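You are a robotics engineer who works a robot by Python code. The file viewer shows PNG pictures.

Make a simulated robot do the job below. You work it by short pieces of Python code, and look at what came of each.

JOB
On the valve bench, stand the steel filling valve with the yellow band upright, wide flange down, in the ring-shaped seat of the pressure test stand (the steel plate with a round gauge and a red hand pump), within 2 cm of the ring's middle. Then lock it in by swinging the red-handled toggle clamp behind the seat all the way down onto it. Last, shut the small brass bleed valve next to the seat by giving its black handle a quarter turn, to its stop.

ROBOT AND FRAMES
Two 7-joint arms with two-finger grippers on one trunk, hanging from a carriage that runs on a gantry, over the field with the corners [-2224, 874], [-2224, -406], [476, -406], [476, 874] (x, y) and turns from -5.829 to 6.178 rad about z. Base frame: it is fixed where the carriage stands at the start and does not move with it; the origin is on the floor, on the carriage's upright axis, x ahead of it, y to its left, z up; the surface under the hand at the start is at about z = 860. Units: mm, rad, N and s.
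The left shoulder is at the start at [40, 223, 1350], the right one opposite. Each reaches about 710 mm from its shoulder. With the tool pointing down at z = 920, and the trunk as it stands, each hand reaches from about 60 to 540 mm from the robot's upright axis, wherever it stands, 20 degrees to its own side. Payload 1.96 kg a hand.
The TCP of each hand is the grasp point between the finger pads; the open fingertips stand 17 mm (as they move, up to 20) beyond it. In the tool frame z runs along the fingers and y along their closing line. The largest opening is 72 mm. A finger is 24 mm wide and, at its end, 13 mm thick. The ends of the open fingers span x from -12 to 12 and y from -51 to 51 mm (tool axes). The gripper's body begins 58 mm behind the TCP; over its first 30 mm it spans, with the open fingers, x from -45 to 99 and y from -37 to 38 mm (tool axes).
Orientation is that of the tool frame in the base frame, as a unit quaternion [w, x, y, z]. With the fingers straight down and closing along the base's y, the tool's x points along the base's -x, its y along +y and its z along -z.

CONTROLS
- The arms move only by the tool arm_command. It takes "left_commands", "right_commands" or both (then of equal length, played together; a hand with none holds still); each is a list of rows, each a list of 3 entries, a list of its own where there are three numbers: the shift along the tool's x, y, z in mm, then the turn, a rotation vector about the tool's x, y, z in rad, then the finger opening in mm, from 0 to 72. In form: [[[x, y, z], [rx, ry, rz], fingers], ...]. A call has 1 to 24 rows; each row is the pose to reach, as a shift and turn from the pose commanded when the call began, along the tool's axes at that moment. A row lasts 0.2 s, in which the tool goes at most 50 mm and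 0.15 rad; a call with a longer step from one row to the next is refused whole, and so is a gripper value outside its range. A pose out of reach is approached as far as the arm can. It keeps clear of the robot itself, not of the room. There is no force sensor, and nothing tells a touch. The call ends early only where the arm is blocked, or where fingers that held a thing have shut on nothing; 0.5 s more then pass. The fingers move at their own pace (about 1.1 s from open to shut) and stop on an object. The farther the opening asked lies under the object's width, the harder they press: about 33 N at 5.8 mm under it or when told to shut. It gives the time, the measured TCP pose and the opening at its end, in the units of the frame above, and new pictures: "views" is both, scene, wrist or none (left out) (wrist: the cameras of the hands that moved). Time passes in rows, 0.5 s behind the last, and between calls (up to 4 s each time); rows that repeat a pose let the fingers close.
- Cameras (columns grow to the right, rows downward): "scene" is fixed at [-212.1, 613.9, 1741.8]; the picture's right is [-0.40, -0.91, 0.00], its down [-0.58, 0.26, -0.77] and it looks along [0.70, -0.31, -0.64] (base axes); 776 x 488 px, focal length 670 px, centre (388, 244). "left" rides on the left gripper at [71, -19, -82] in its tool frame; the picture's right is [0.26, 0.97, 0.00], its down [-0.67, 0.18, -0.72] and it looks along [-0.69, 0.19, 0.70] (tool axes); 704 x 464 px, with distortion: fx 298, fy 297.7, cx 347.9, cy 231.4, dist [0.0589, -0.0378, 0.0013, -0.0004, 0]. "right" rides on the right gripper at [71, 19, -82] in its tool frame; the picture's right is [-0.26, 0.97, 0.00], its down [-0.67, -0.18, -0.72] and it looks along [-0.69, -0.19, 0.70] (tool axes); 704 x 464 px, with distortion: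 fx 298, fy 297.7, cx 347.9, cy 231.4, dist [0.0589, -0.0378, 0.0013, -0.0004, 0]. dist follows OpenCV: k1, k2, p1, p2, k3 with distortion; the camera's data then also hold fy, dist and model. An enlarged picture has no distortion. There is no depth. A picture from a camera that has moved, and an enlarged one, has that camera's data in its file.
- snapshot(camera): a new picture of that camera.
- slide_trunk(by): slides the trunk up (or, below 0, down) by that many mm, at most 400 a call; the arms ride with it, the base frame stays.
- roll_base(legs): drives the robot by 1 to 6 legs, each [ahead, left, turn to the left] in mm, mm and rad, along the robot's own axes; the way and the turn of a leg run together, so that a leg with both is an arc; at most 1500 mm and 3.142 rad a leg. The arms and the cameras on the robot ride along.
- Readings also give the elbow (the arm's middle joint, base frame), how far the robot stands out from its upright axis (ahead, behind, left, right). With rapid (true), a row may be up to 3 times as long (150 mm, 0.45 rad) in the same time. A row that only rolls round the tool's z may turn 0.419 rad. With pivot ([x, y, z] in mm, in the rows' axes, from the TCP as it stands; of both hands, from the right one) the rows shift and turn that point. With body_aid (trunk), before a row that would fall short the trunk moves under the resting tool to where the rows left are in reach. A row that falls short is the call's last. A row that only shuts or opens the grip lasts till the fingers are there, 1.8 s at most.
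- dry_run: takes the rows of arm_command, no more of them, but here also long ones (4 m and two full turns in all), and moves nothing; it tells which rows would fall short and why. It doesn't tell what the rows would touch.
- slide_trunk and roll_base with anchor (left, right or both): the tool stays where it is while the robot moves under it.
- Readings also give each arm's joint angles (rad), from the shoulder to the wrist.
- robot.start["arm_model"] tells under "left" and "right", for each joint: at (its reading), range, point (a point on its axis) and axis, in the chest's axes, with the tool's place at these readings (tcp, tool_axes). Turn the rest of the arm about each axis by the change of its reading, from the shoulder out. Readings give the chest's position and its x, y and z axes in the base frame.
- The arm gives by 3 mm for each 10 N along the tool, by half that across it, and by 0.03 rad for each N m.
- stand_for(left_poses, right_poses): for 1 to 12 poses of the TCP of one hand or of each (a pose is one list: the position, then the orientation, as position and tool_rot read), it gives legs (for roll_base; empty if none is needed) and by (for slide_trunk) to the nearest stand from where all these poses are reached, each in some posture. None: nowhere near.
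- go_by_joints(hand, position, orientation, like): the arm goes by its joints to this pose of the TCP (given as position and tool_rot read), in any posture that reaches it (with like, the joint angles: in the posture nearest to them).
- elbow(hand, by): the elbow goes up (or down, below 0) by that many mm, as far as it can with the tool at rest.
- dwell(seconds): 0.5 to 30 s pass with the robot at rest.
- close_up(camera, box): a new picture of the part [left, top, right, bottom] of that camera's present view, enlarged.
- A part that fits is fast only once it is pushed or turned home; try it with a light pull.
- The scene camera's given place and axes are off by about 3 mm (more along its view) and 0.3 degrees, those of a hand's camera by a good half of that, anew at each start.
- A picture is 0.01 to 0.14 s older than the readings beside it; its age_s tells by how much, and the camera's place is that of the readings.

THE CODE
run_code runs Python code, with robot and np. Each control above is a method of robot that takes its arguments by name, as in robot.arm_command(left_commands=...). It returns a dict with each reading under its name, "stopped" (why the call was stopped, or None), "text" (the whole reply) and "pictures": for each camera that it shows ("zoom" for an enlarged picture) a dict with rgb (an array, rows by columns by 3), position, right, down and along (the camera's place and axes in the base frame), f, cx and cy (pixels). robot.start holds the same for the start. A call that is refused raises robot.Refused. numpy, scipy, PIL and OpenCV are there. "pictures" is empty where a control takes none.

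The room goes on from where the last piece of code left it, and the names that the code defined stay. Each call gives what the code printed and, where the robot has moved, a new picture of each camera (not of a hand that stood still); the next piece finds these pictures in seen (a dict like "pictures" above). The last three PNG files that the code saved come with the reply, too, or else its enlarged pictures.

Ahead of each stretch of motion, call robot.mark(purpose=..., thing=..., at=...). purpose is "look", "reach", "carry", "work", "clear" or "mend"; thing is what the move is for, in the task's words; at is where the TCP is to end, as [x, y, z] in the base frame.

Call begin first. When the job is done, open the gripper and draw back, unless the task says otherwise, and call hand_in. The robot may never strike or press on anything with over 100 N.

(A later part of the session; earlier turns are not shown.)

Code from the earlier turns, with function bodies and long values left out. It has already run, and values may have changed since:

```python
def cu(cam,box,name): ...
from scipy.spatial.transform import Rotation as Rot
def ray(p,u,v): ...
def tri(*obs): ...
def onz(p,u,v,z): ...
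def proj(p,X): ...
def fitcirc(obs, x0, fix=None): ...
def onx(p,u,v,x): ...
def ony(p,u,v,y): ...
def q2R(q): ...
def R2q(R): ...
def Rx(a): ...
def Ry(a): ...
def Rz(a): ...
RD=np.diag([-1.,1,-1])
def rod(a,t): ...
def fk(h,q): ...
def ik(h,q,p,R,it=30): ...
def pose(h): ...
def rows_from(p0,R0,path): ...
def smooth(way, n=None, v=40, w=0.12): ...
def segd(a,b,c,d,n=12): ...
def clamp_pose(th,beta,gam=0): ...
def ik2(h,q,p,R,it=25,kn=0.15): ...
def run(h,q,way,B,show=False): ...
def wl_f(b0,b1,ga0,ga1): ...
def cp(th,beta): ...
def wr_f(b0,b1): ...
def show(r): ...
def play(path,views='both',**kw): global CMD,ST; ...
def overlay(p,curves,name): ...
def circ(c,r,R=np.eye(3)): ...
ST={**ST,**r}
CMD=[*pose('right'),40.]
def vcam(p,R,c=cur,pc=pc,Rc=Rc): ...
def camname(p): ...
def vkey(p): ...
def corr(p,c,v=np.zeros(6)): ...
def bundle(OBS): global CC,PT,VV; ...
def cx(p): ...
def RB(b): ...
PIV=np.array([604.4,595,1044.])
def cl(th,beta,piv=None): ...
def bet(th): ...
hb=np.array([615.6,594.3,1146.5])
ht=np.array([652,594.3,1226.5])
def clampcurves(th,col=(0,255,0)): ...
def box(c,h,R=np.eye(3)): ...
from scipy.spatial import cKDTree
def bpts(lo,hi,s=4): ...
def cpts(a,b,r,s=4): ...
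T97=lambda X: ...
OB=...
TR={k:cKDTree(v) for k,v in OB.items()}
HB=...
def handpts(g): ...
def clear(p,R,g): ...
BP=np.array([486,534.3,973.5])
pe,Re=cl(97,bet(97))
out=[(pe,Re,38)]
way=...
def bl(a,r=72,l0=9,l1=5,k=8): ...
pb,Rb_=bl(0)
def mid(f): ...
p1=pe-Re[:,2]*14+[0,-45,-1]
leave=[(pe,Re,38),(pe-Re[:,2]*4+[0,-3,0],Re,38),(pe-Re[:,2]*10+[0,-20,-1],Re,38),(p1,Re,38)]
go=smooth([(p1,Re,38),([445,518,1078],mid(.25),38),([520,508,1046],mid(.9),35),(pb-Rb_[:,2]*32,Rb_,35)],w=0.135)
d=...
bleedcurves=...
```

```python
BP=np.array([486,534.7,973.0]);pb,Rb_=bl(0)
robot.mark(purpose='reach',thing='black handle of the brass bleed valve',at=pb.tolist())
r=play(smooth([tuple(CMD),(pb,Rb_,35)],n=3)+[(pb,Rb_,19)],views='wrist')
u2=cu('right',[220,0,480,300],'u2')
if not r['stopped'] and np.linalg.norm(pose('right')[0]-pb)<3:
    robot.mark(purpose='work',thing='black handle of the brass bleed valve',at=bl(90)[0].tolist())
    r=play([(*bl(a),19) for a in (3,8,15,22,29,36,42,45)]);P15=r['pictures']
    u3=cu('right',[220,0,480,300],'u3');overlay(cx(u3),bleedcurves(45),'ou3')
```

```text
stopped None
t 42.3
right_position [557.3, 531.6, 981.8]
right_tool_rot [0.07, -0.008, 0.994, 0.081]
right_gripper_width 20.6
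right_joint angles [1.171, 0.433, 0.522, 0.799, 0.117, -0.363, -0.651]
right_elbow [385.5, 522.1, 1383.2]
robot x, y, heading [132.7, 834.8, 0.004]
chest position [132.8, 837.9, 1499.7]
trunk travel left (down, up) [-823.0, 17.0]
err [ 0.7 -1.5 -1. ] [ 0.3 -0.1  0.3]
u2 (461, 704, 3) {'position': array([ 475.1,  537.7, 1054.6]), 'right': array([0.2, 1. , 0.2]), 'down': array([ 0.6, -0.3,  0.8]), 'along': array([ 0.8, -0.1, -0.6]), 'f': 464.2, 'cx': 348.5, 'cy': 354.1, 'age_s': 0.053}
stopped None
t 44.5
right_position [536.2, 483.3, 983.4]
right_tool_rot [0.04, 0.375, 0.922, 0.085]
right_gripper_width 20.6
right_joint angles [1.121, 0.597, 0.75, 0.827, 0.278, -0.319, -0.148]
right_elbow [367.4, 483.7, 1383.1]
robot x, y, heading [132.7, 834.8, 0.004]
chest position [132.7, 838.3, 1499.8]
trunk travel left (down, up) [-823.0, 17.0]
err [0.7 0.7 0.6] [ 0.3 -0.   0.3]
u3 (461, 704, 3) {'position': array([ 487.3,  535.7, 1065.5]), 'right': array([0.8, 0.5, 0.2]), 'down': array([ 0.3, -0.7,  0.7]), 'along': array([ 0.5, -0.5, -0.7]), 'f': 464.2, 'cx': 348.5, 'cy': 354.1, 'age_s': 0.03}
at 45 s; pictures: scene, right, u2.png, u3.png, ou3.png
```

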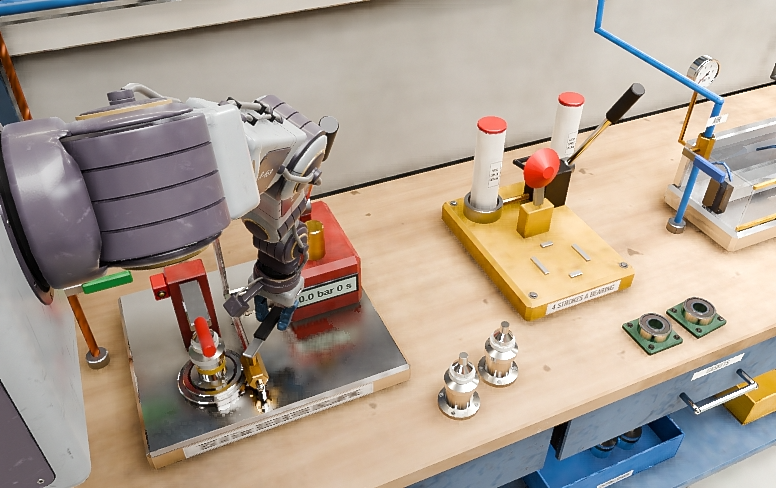

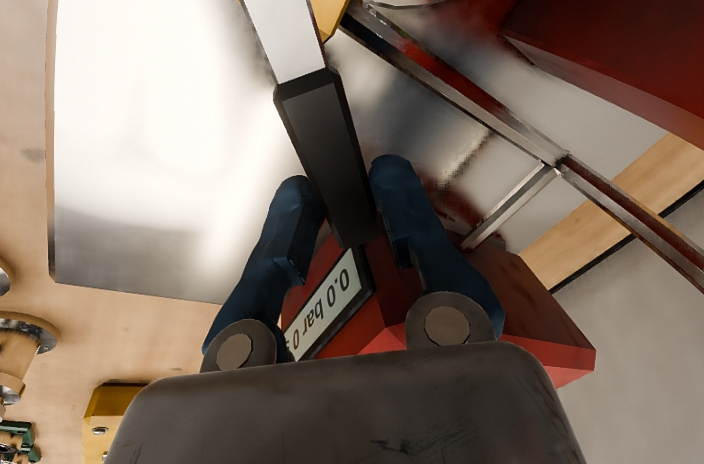

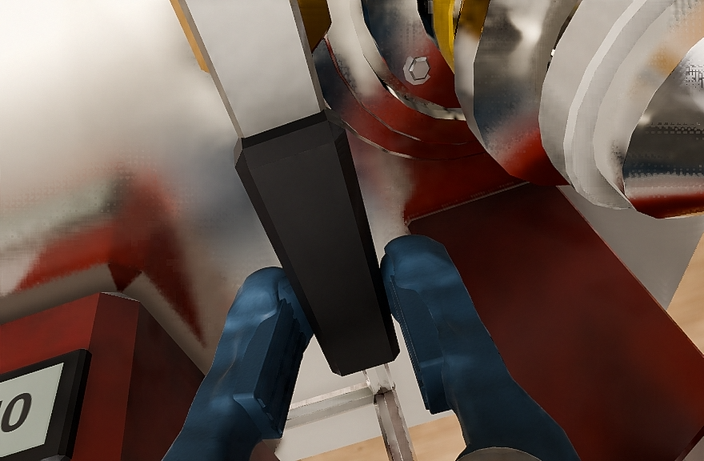

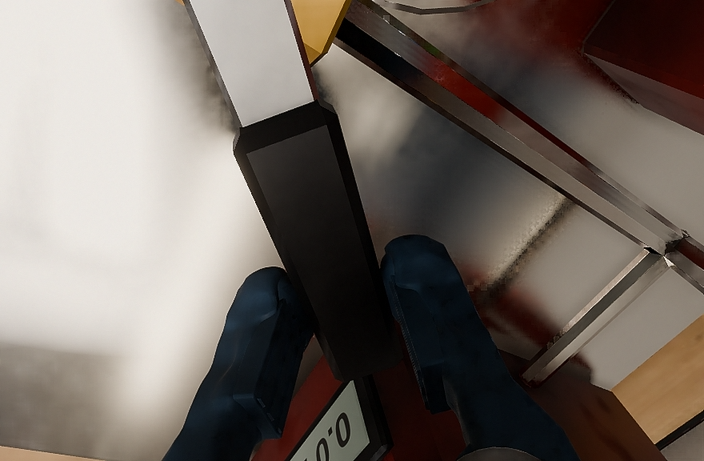

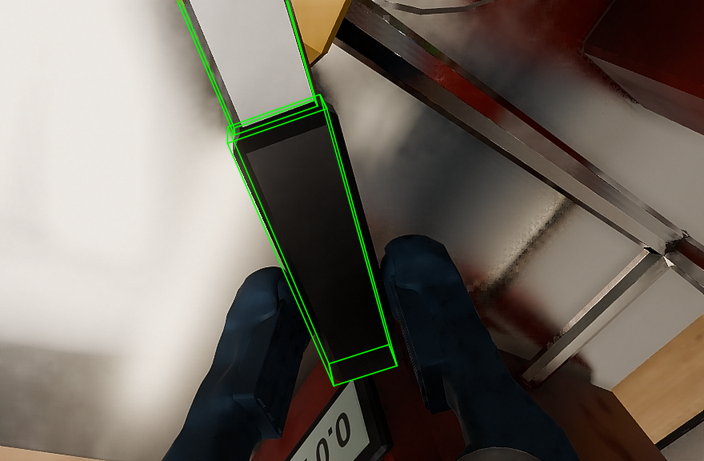

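```python
a=run('right',ST['right_joint angles'],[bl(a) for a in(60,75,94)],(132.7,838,0.2,1500));print('lever clearance',a[2])
if a[2]>100:
    robot.mark(purpose='work',thing='black handle of the brass bleed valve',at=bl(91)[0].tolist())
    r=play([(*bl(a),19) for a in (49,55,62,69,76,82,87,91,94)]);P16=r['pictures']
    u4=cu('right',[220,0,480,300],'u4');overlay(cx(u4),bleedcurves(90),'ou4')
    u5=cu('scene',[170,280,340,420],'u5')
```

```text
lever clearance 104.69332917648723
stopped None
t 46.8
right_position [484.6, 460.2, 982.5]
right_tool_rot [0.015, 0.724, 0.684, 0.084]
right_gripper_width 20.6
right_joint angles [1.019, 0.852, 1.068, 1.094, 0.422, -0.075, 0.435]
right_elbow [325.2, 433.6, 1389.9]
robot x, y, heading [132.8, 834.8, 0.004]
chest position [133.3, 837.8, 1499.4]
trunk travel left (down, up) [-823.0, 17.0]
err [ 5.  -1.8 -0.4] [ 0.3 -0.2  0.4]
u4 (461, 704, 3) {'position': array([ 495.1,  525.3, 1072.2]), 'right': array([ 0.9, -0.3,  0.1]), 'down': array([-0.3, -0.7,  0.6]), 'along': array([-0.1, -0.6, -0.8]), 'f': 464.2, 'cx': 348.5, 'cy': 354.1, 'age_s': 0.024}
u5 (488, 776, 3) {'position': array([-212.1,  613.9, 1741.8]), 'right': array([-0.4, -0.9,  0. ]), 'down': array([-0.6,  0.3, -0.8]), 'along': array([ 0.7, -0.3, -0.6]), 'f': 2336.8, 'cx': 851.6, 'cy': -125.5, 'age_s': 0.05}
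at 47 s; pictures: scene, right, u4.png, ou4.png, u5.png
```

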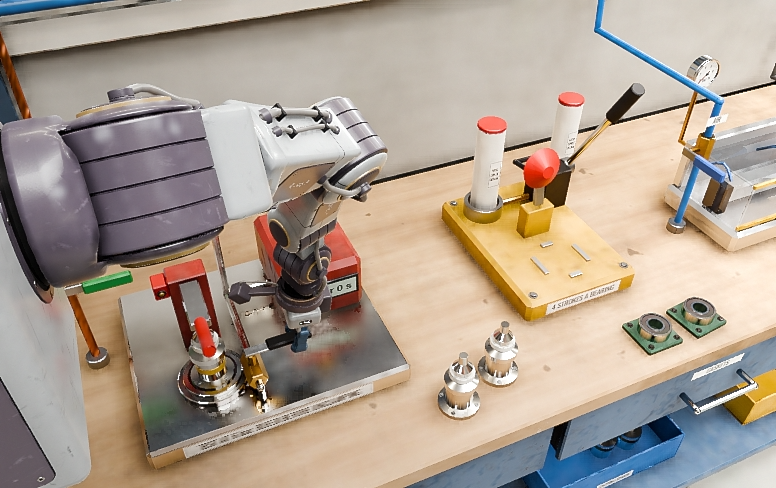

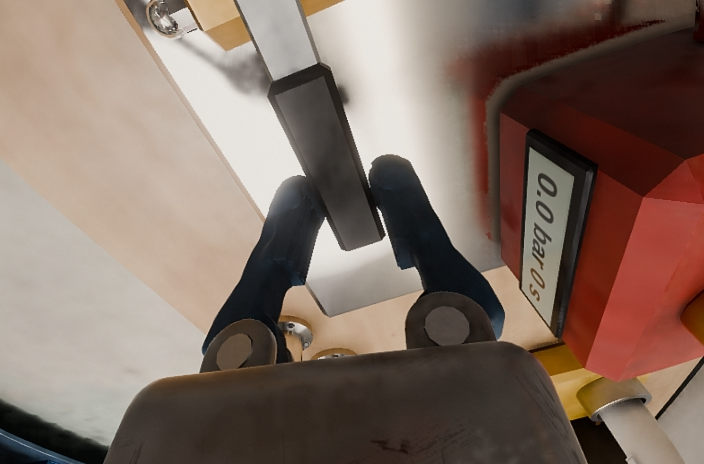

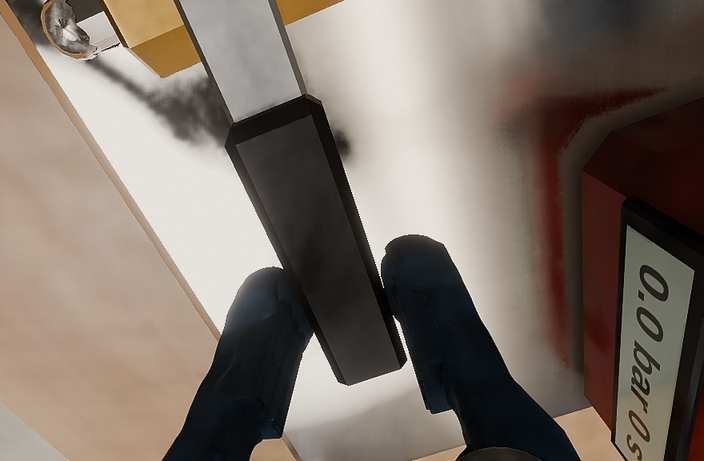

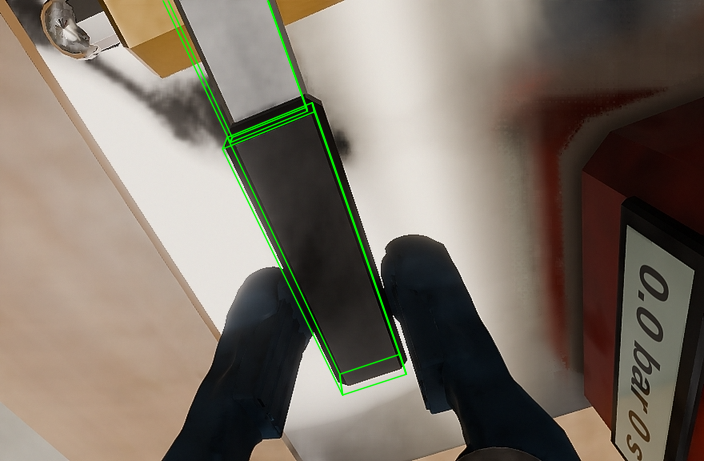

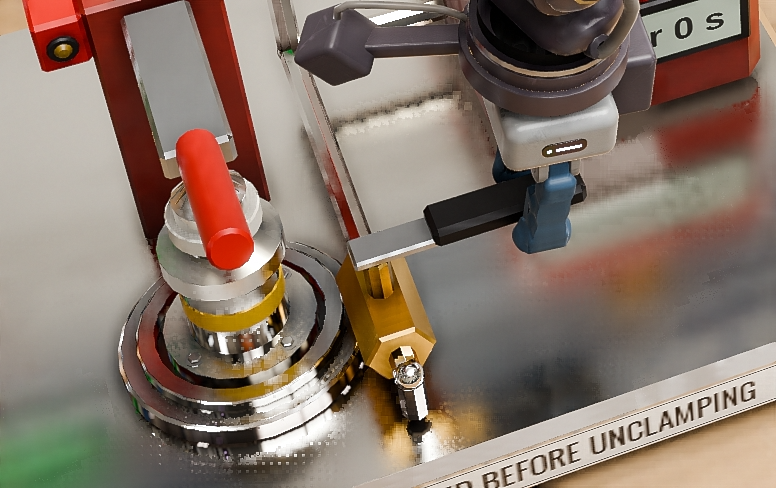

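```python
pq,Rq=bl(90.5)
end=np.array([375,470,1130.])
back=smooth([(pq,Rq,44),(pq-Rq[:,2]*40,Rq,50),(end,Rq,72)],v=35)
print([min(clear(*w).items(),key=lambda a:a[1]) for w in back])
a=run('right',ST['right_joint angles'],[(pq-Rq[:,2]*40,Rq),(end,Rq)],(132.7,838,0.2,1500));print('lever clearance',a[2])
path=[(pq,Rq,30),(pq,Rq,44)]+back
d=robot.dry_run(right_commands=rows_from(CMD[0],CMD[1],path))['text'];print(d)
if 'every row' in d and a[2]>100:
    robot.mark(purpose='clear',thing='black handle of the brass bleed valve',at=end.tolist())
    r=play([(*bl(92.5),44),(*bl(92.5),44)][:1]+[(pq-Rq[:,2]*1.5,Rq,44),(pq-Rq[:,2]*5,Rq,44)]+back);P17=r['pictures']
    u6=cu('scene',[150,270,340,420],'u6');overlay(cx(u6),bleedcurves(90)+clampcurves(97)+[(circ([516.2,594.6,919],34),(0,255,255))],'ou6')
    u7=cu('right',[400,0,640,200],'u7')
```

```text
[('carm', 32), ('lever', 38), ('lever', 32), ('lever', 30), ('lever', 35), ('lever', 56), ('lever', 77), ('lever', 89)]
lever clearance 82.46861104698043
every row is in reach
at 47 s; pictures: scene
```

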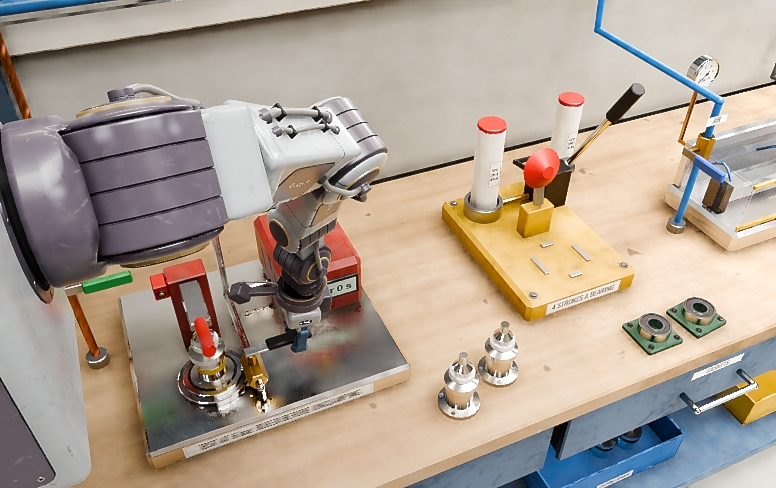

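```python
end=np.array([345,465,1090.])
wy=[(pq-Rq[:,2]*30,Rq,44),(np.array([415,462,1026.]),Rq,58),(end,Rq,72)]
back=smooth(wy,v=38)
path=[(*bl(92.5),44),(pq-Rq[:,2]*1.5,Rq,44),(pq-Rq[:,2]*6,Rq,44),(pq-Rq[:,2]*20,Rq,44),wy[0]]+back
print([min(clear(*w).items(),key=lambda a:a[1]) for w in path])
a=run('right',ST['right_joint angles'],wy,(132.7,838,0.2,1500));print('lever clearance',a[2])
d=robot.dry_run(right_commands=rows_from(CMD[0],CMD[1],path))['text'];print(d)
if 'every row' in d and a[2]>90:
    robot.mark(purpose='clear',thing='black handle of the brass bleed valve',at=end.tolist())
    r=play(path);P17=r['pictures']
    u6=cu('scene',[150,270,340,420],'u6');overlay(cx(u6),bleedcurves(90)+clampcurves(97)+[(circ([516.2,594.6,919],34),(0,255,255))],'ou6')
    u7=cu('right',[400,0,640,200],'u7')
```

```text
[('carm', 27), ('carm', 26), ('carm', 28), ('carm', 36), ('chandle', 41), ('chandle', 39), ('chandle', 37), ('chandle', 39), ('chandle', 50), ('chandle', 70), ('chandle', 92), ('chandle', 104)]
lever clearance 97.11161768750912
every row is in reach
stopped None
t 49.7
right_position [344.2, 465.2, 1090.0]
right_tool_rot [0.02, 0.704, 0.706, 0.08]
right_gripper_width 70.3
right_joint angles [1.279, 1.548, 0.963, 2.025, 0.559, 0.316, 0.265]
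right_elbow [197.2, 354.5, 1477.9]
robot x, y, heading [132.7, 834.8, 0.004]
chest position [131.8, 836.7, 1500.2]
trunk travel left (down, up) [-823.0, 17.0]
err [-0.8  0.2  0. ] [-0.2 -0.1  0.3]
u6 (488, 776, 3) {'position': array([-212.1,  613.9, 1741.8]), 'right': array([-0.4, -0.9,  0. ]), 'down': array([-0.6,  0.3, -0.8]), 'along': array([ 0.7, -0.3, -0.6]), 'f': 2181.0, 'cx': 853.2, 'cy': -84.6, 'age_s': 0.076}
u7 (461, 704, 3) {'position': array([ 352.3,  529.1, 1177.1]), 'right': array([ 1. , -0.3,  0.1]), 'down': array([-0.3, -0.7,  0.6]), 'along': array([-0.1, -0.6, -0.8]), 'f': 679.1, 'cx': -40.8, 'cy': 531.6, 'age_s': 0.05}
at 50 s; pictures: scene, right, u6.png, ou6.png, u7.png
```

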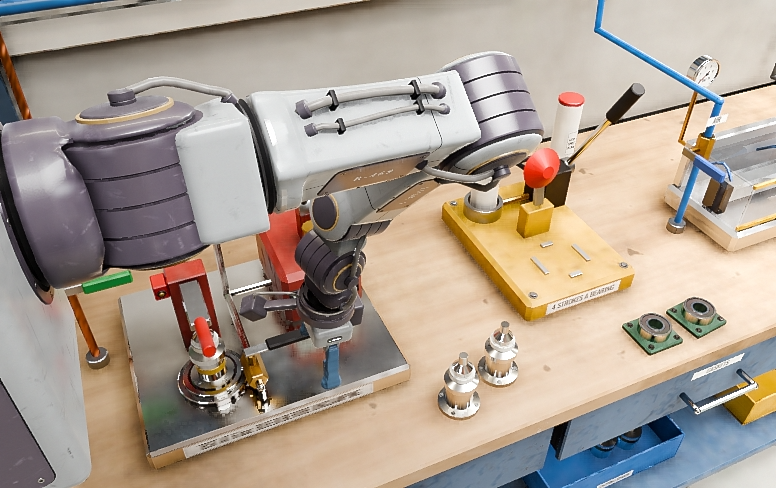

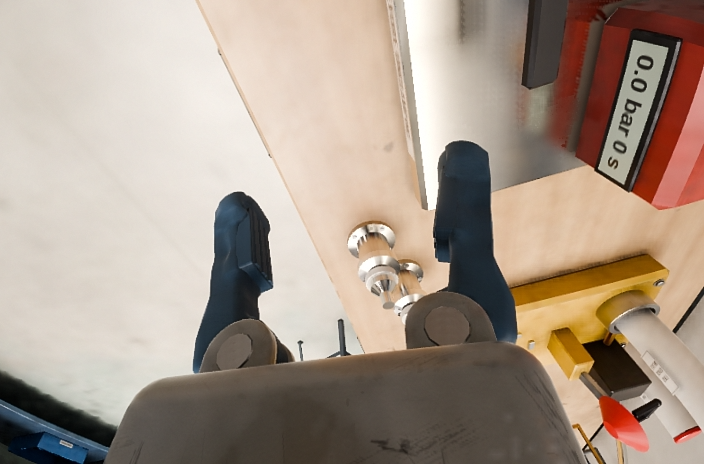

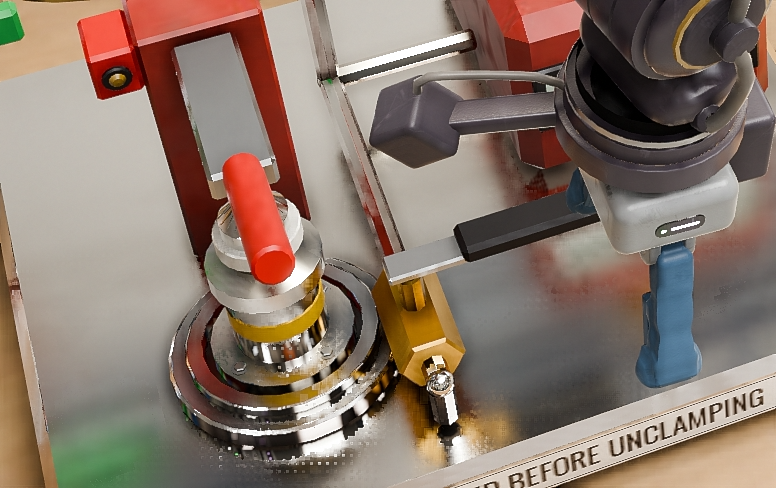

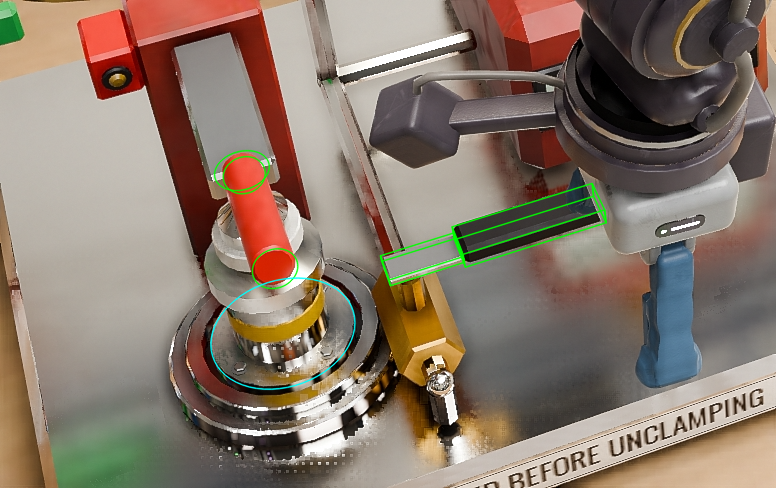

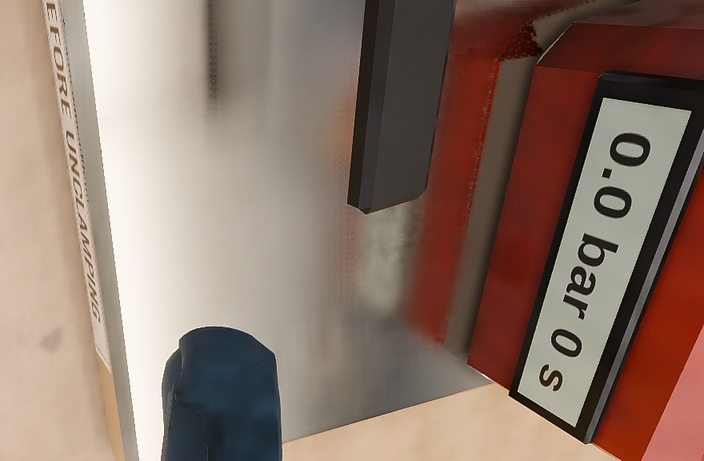

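Request:
hand_in()

```text
Handed in.
```

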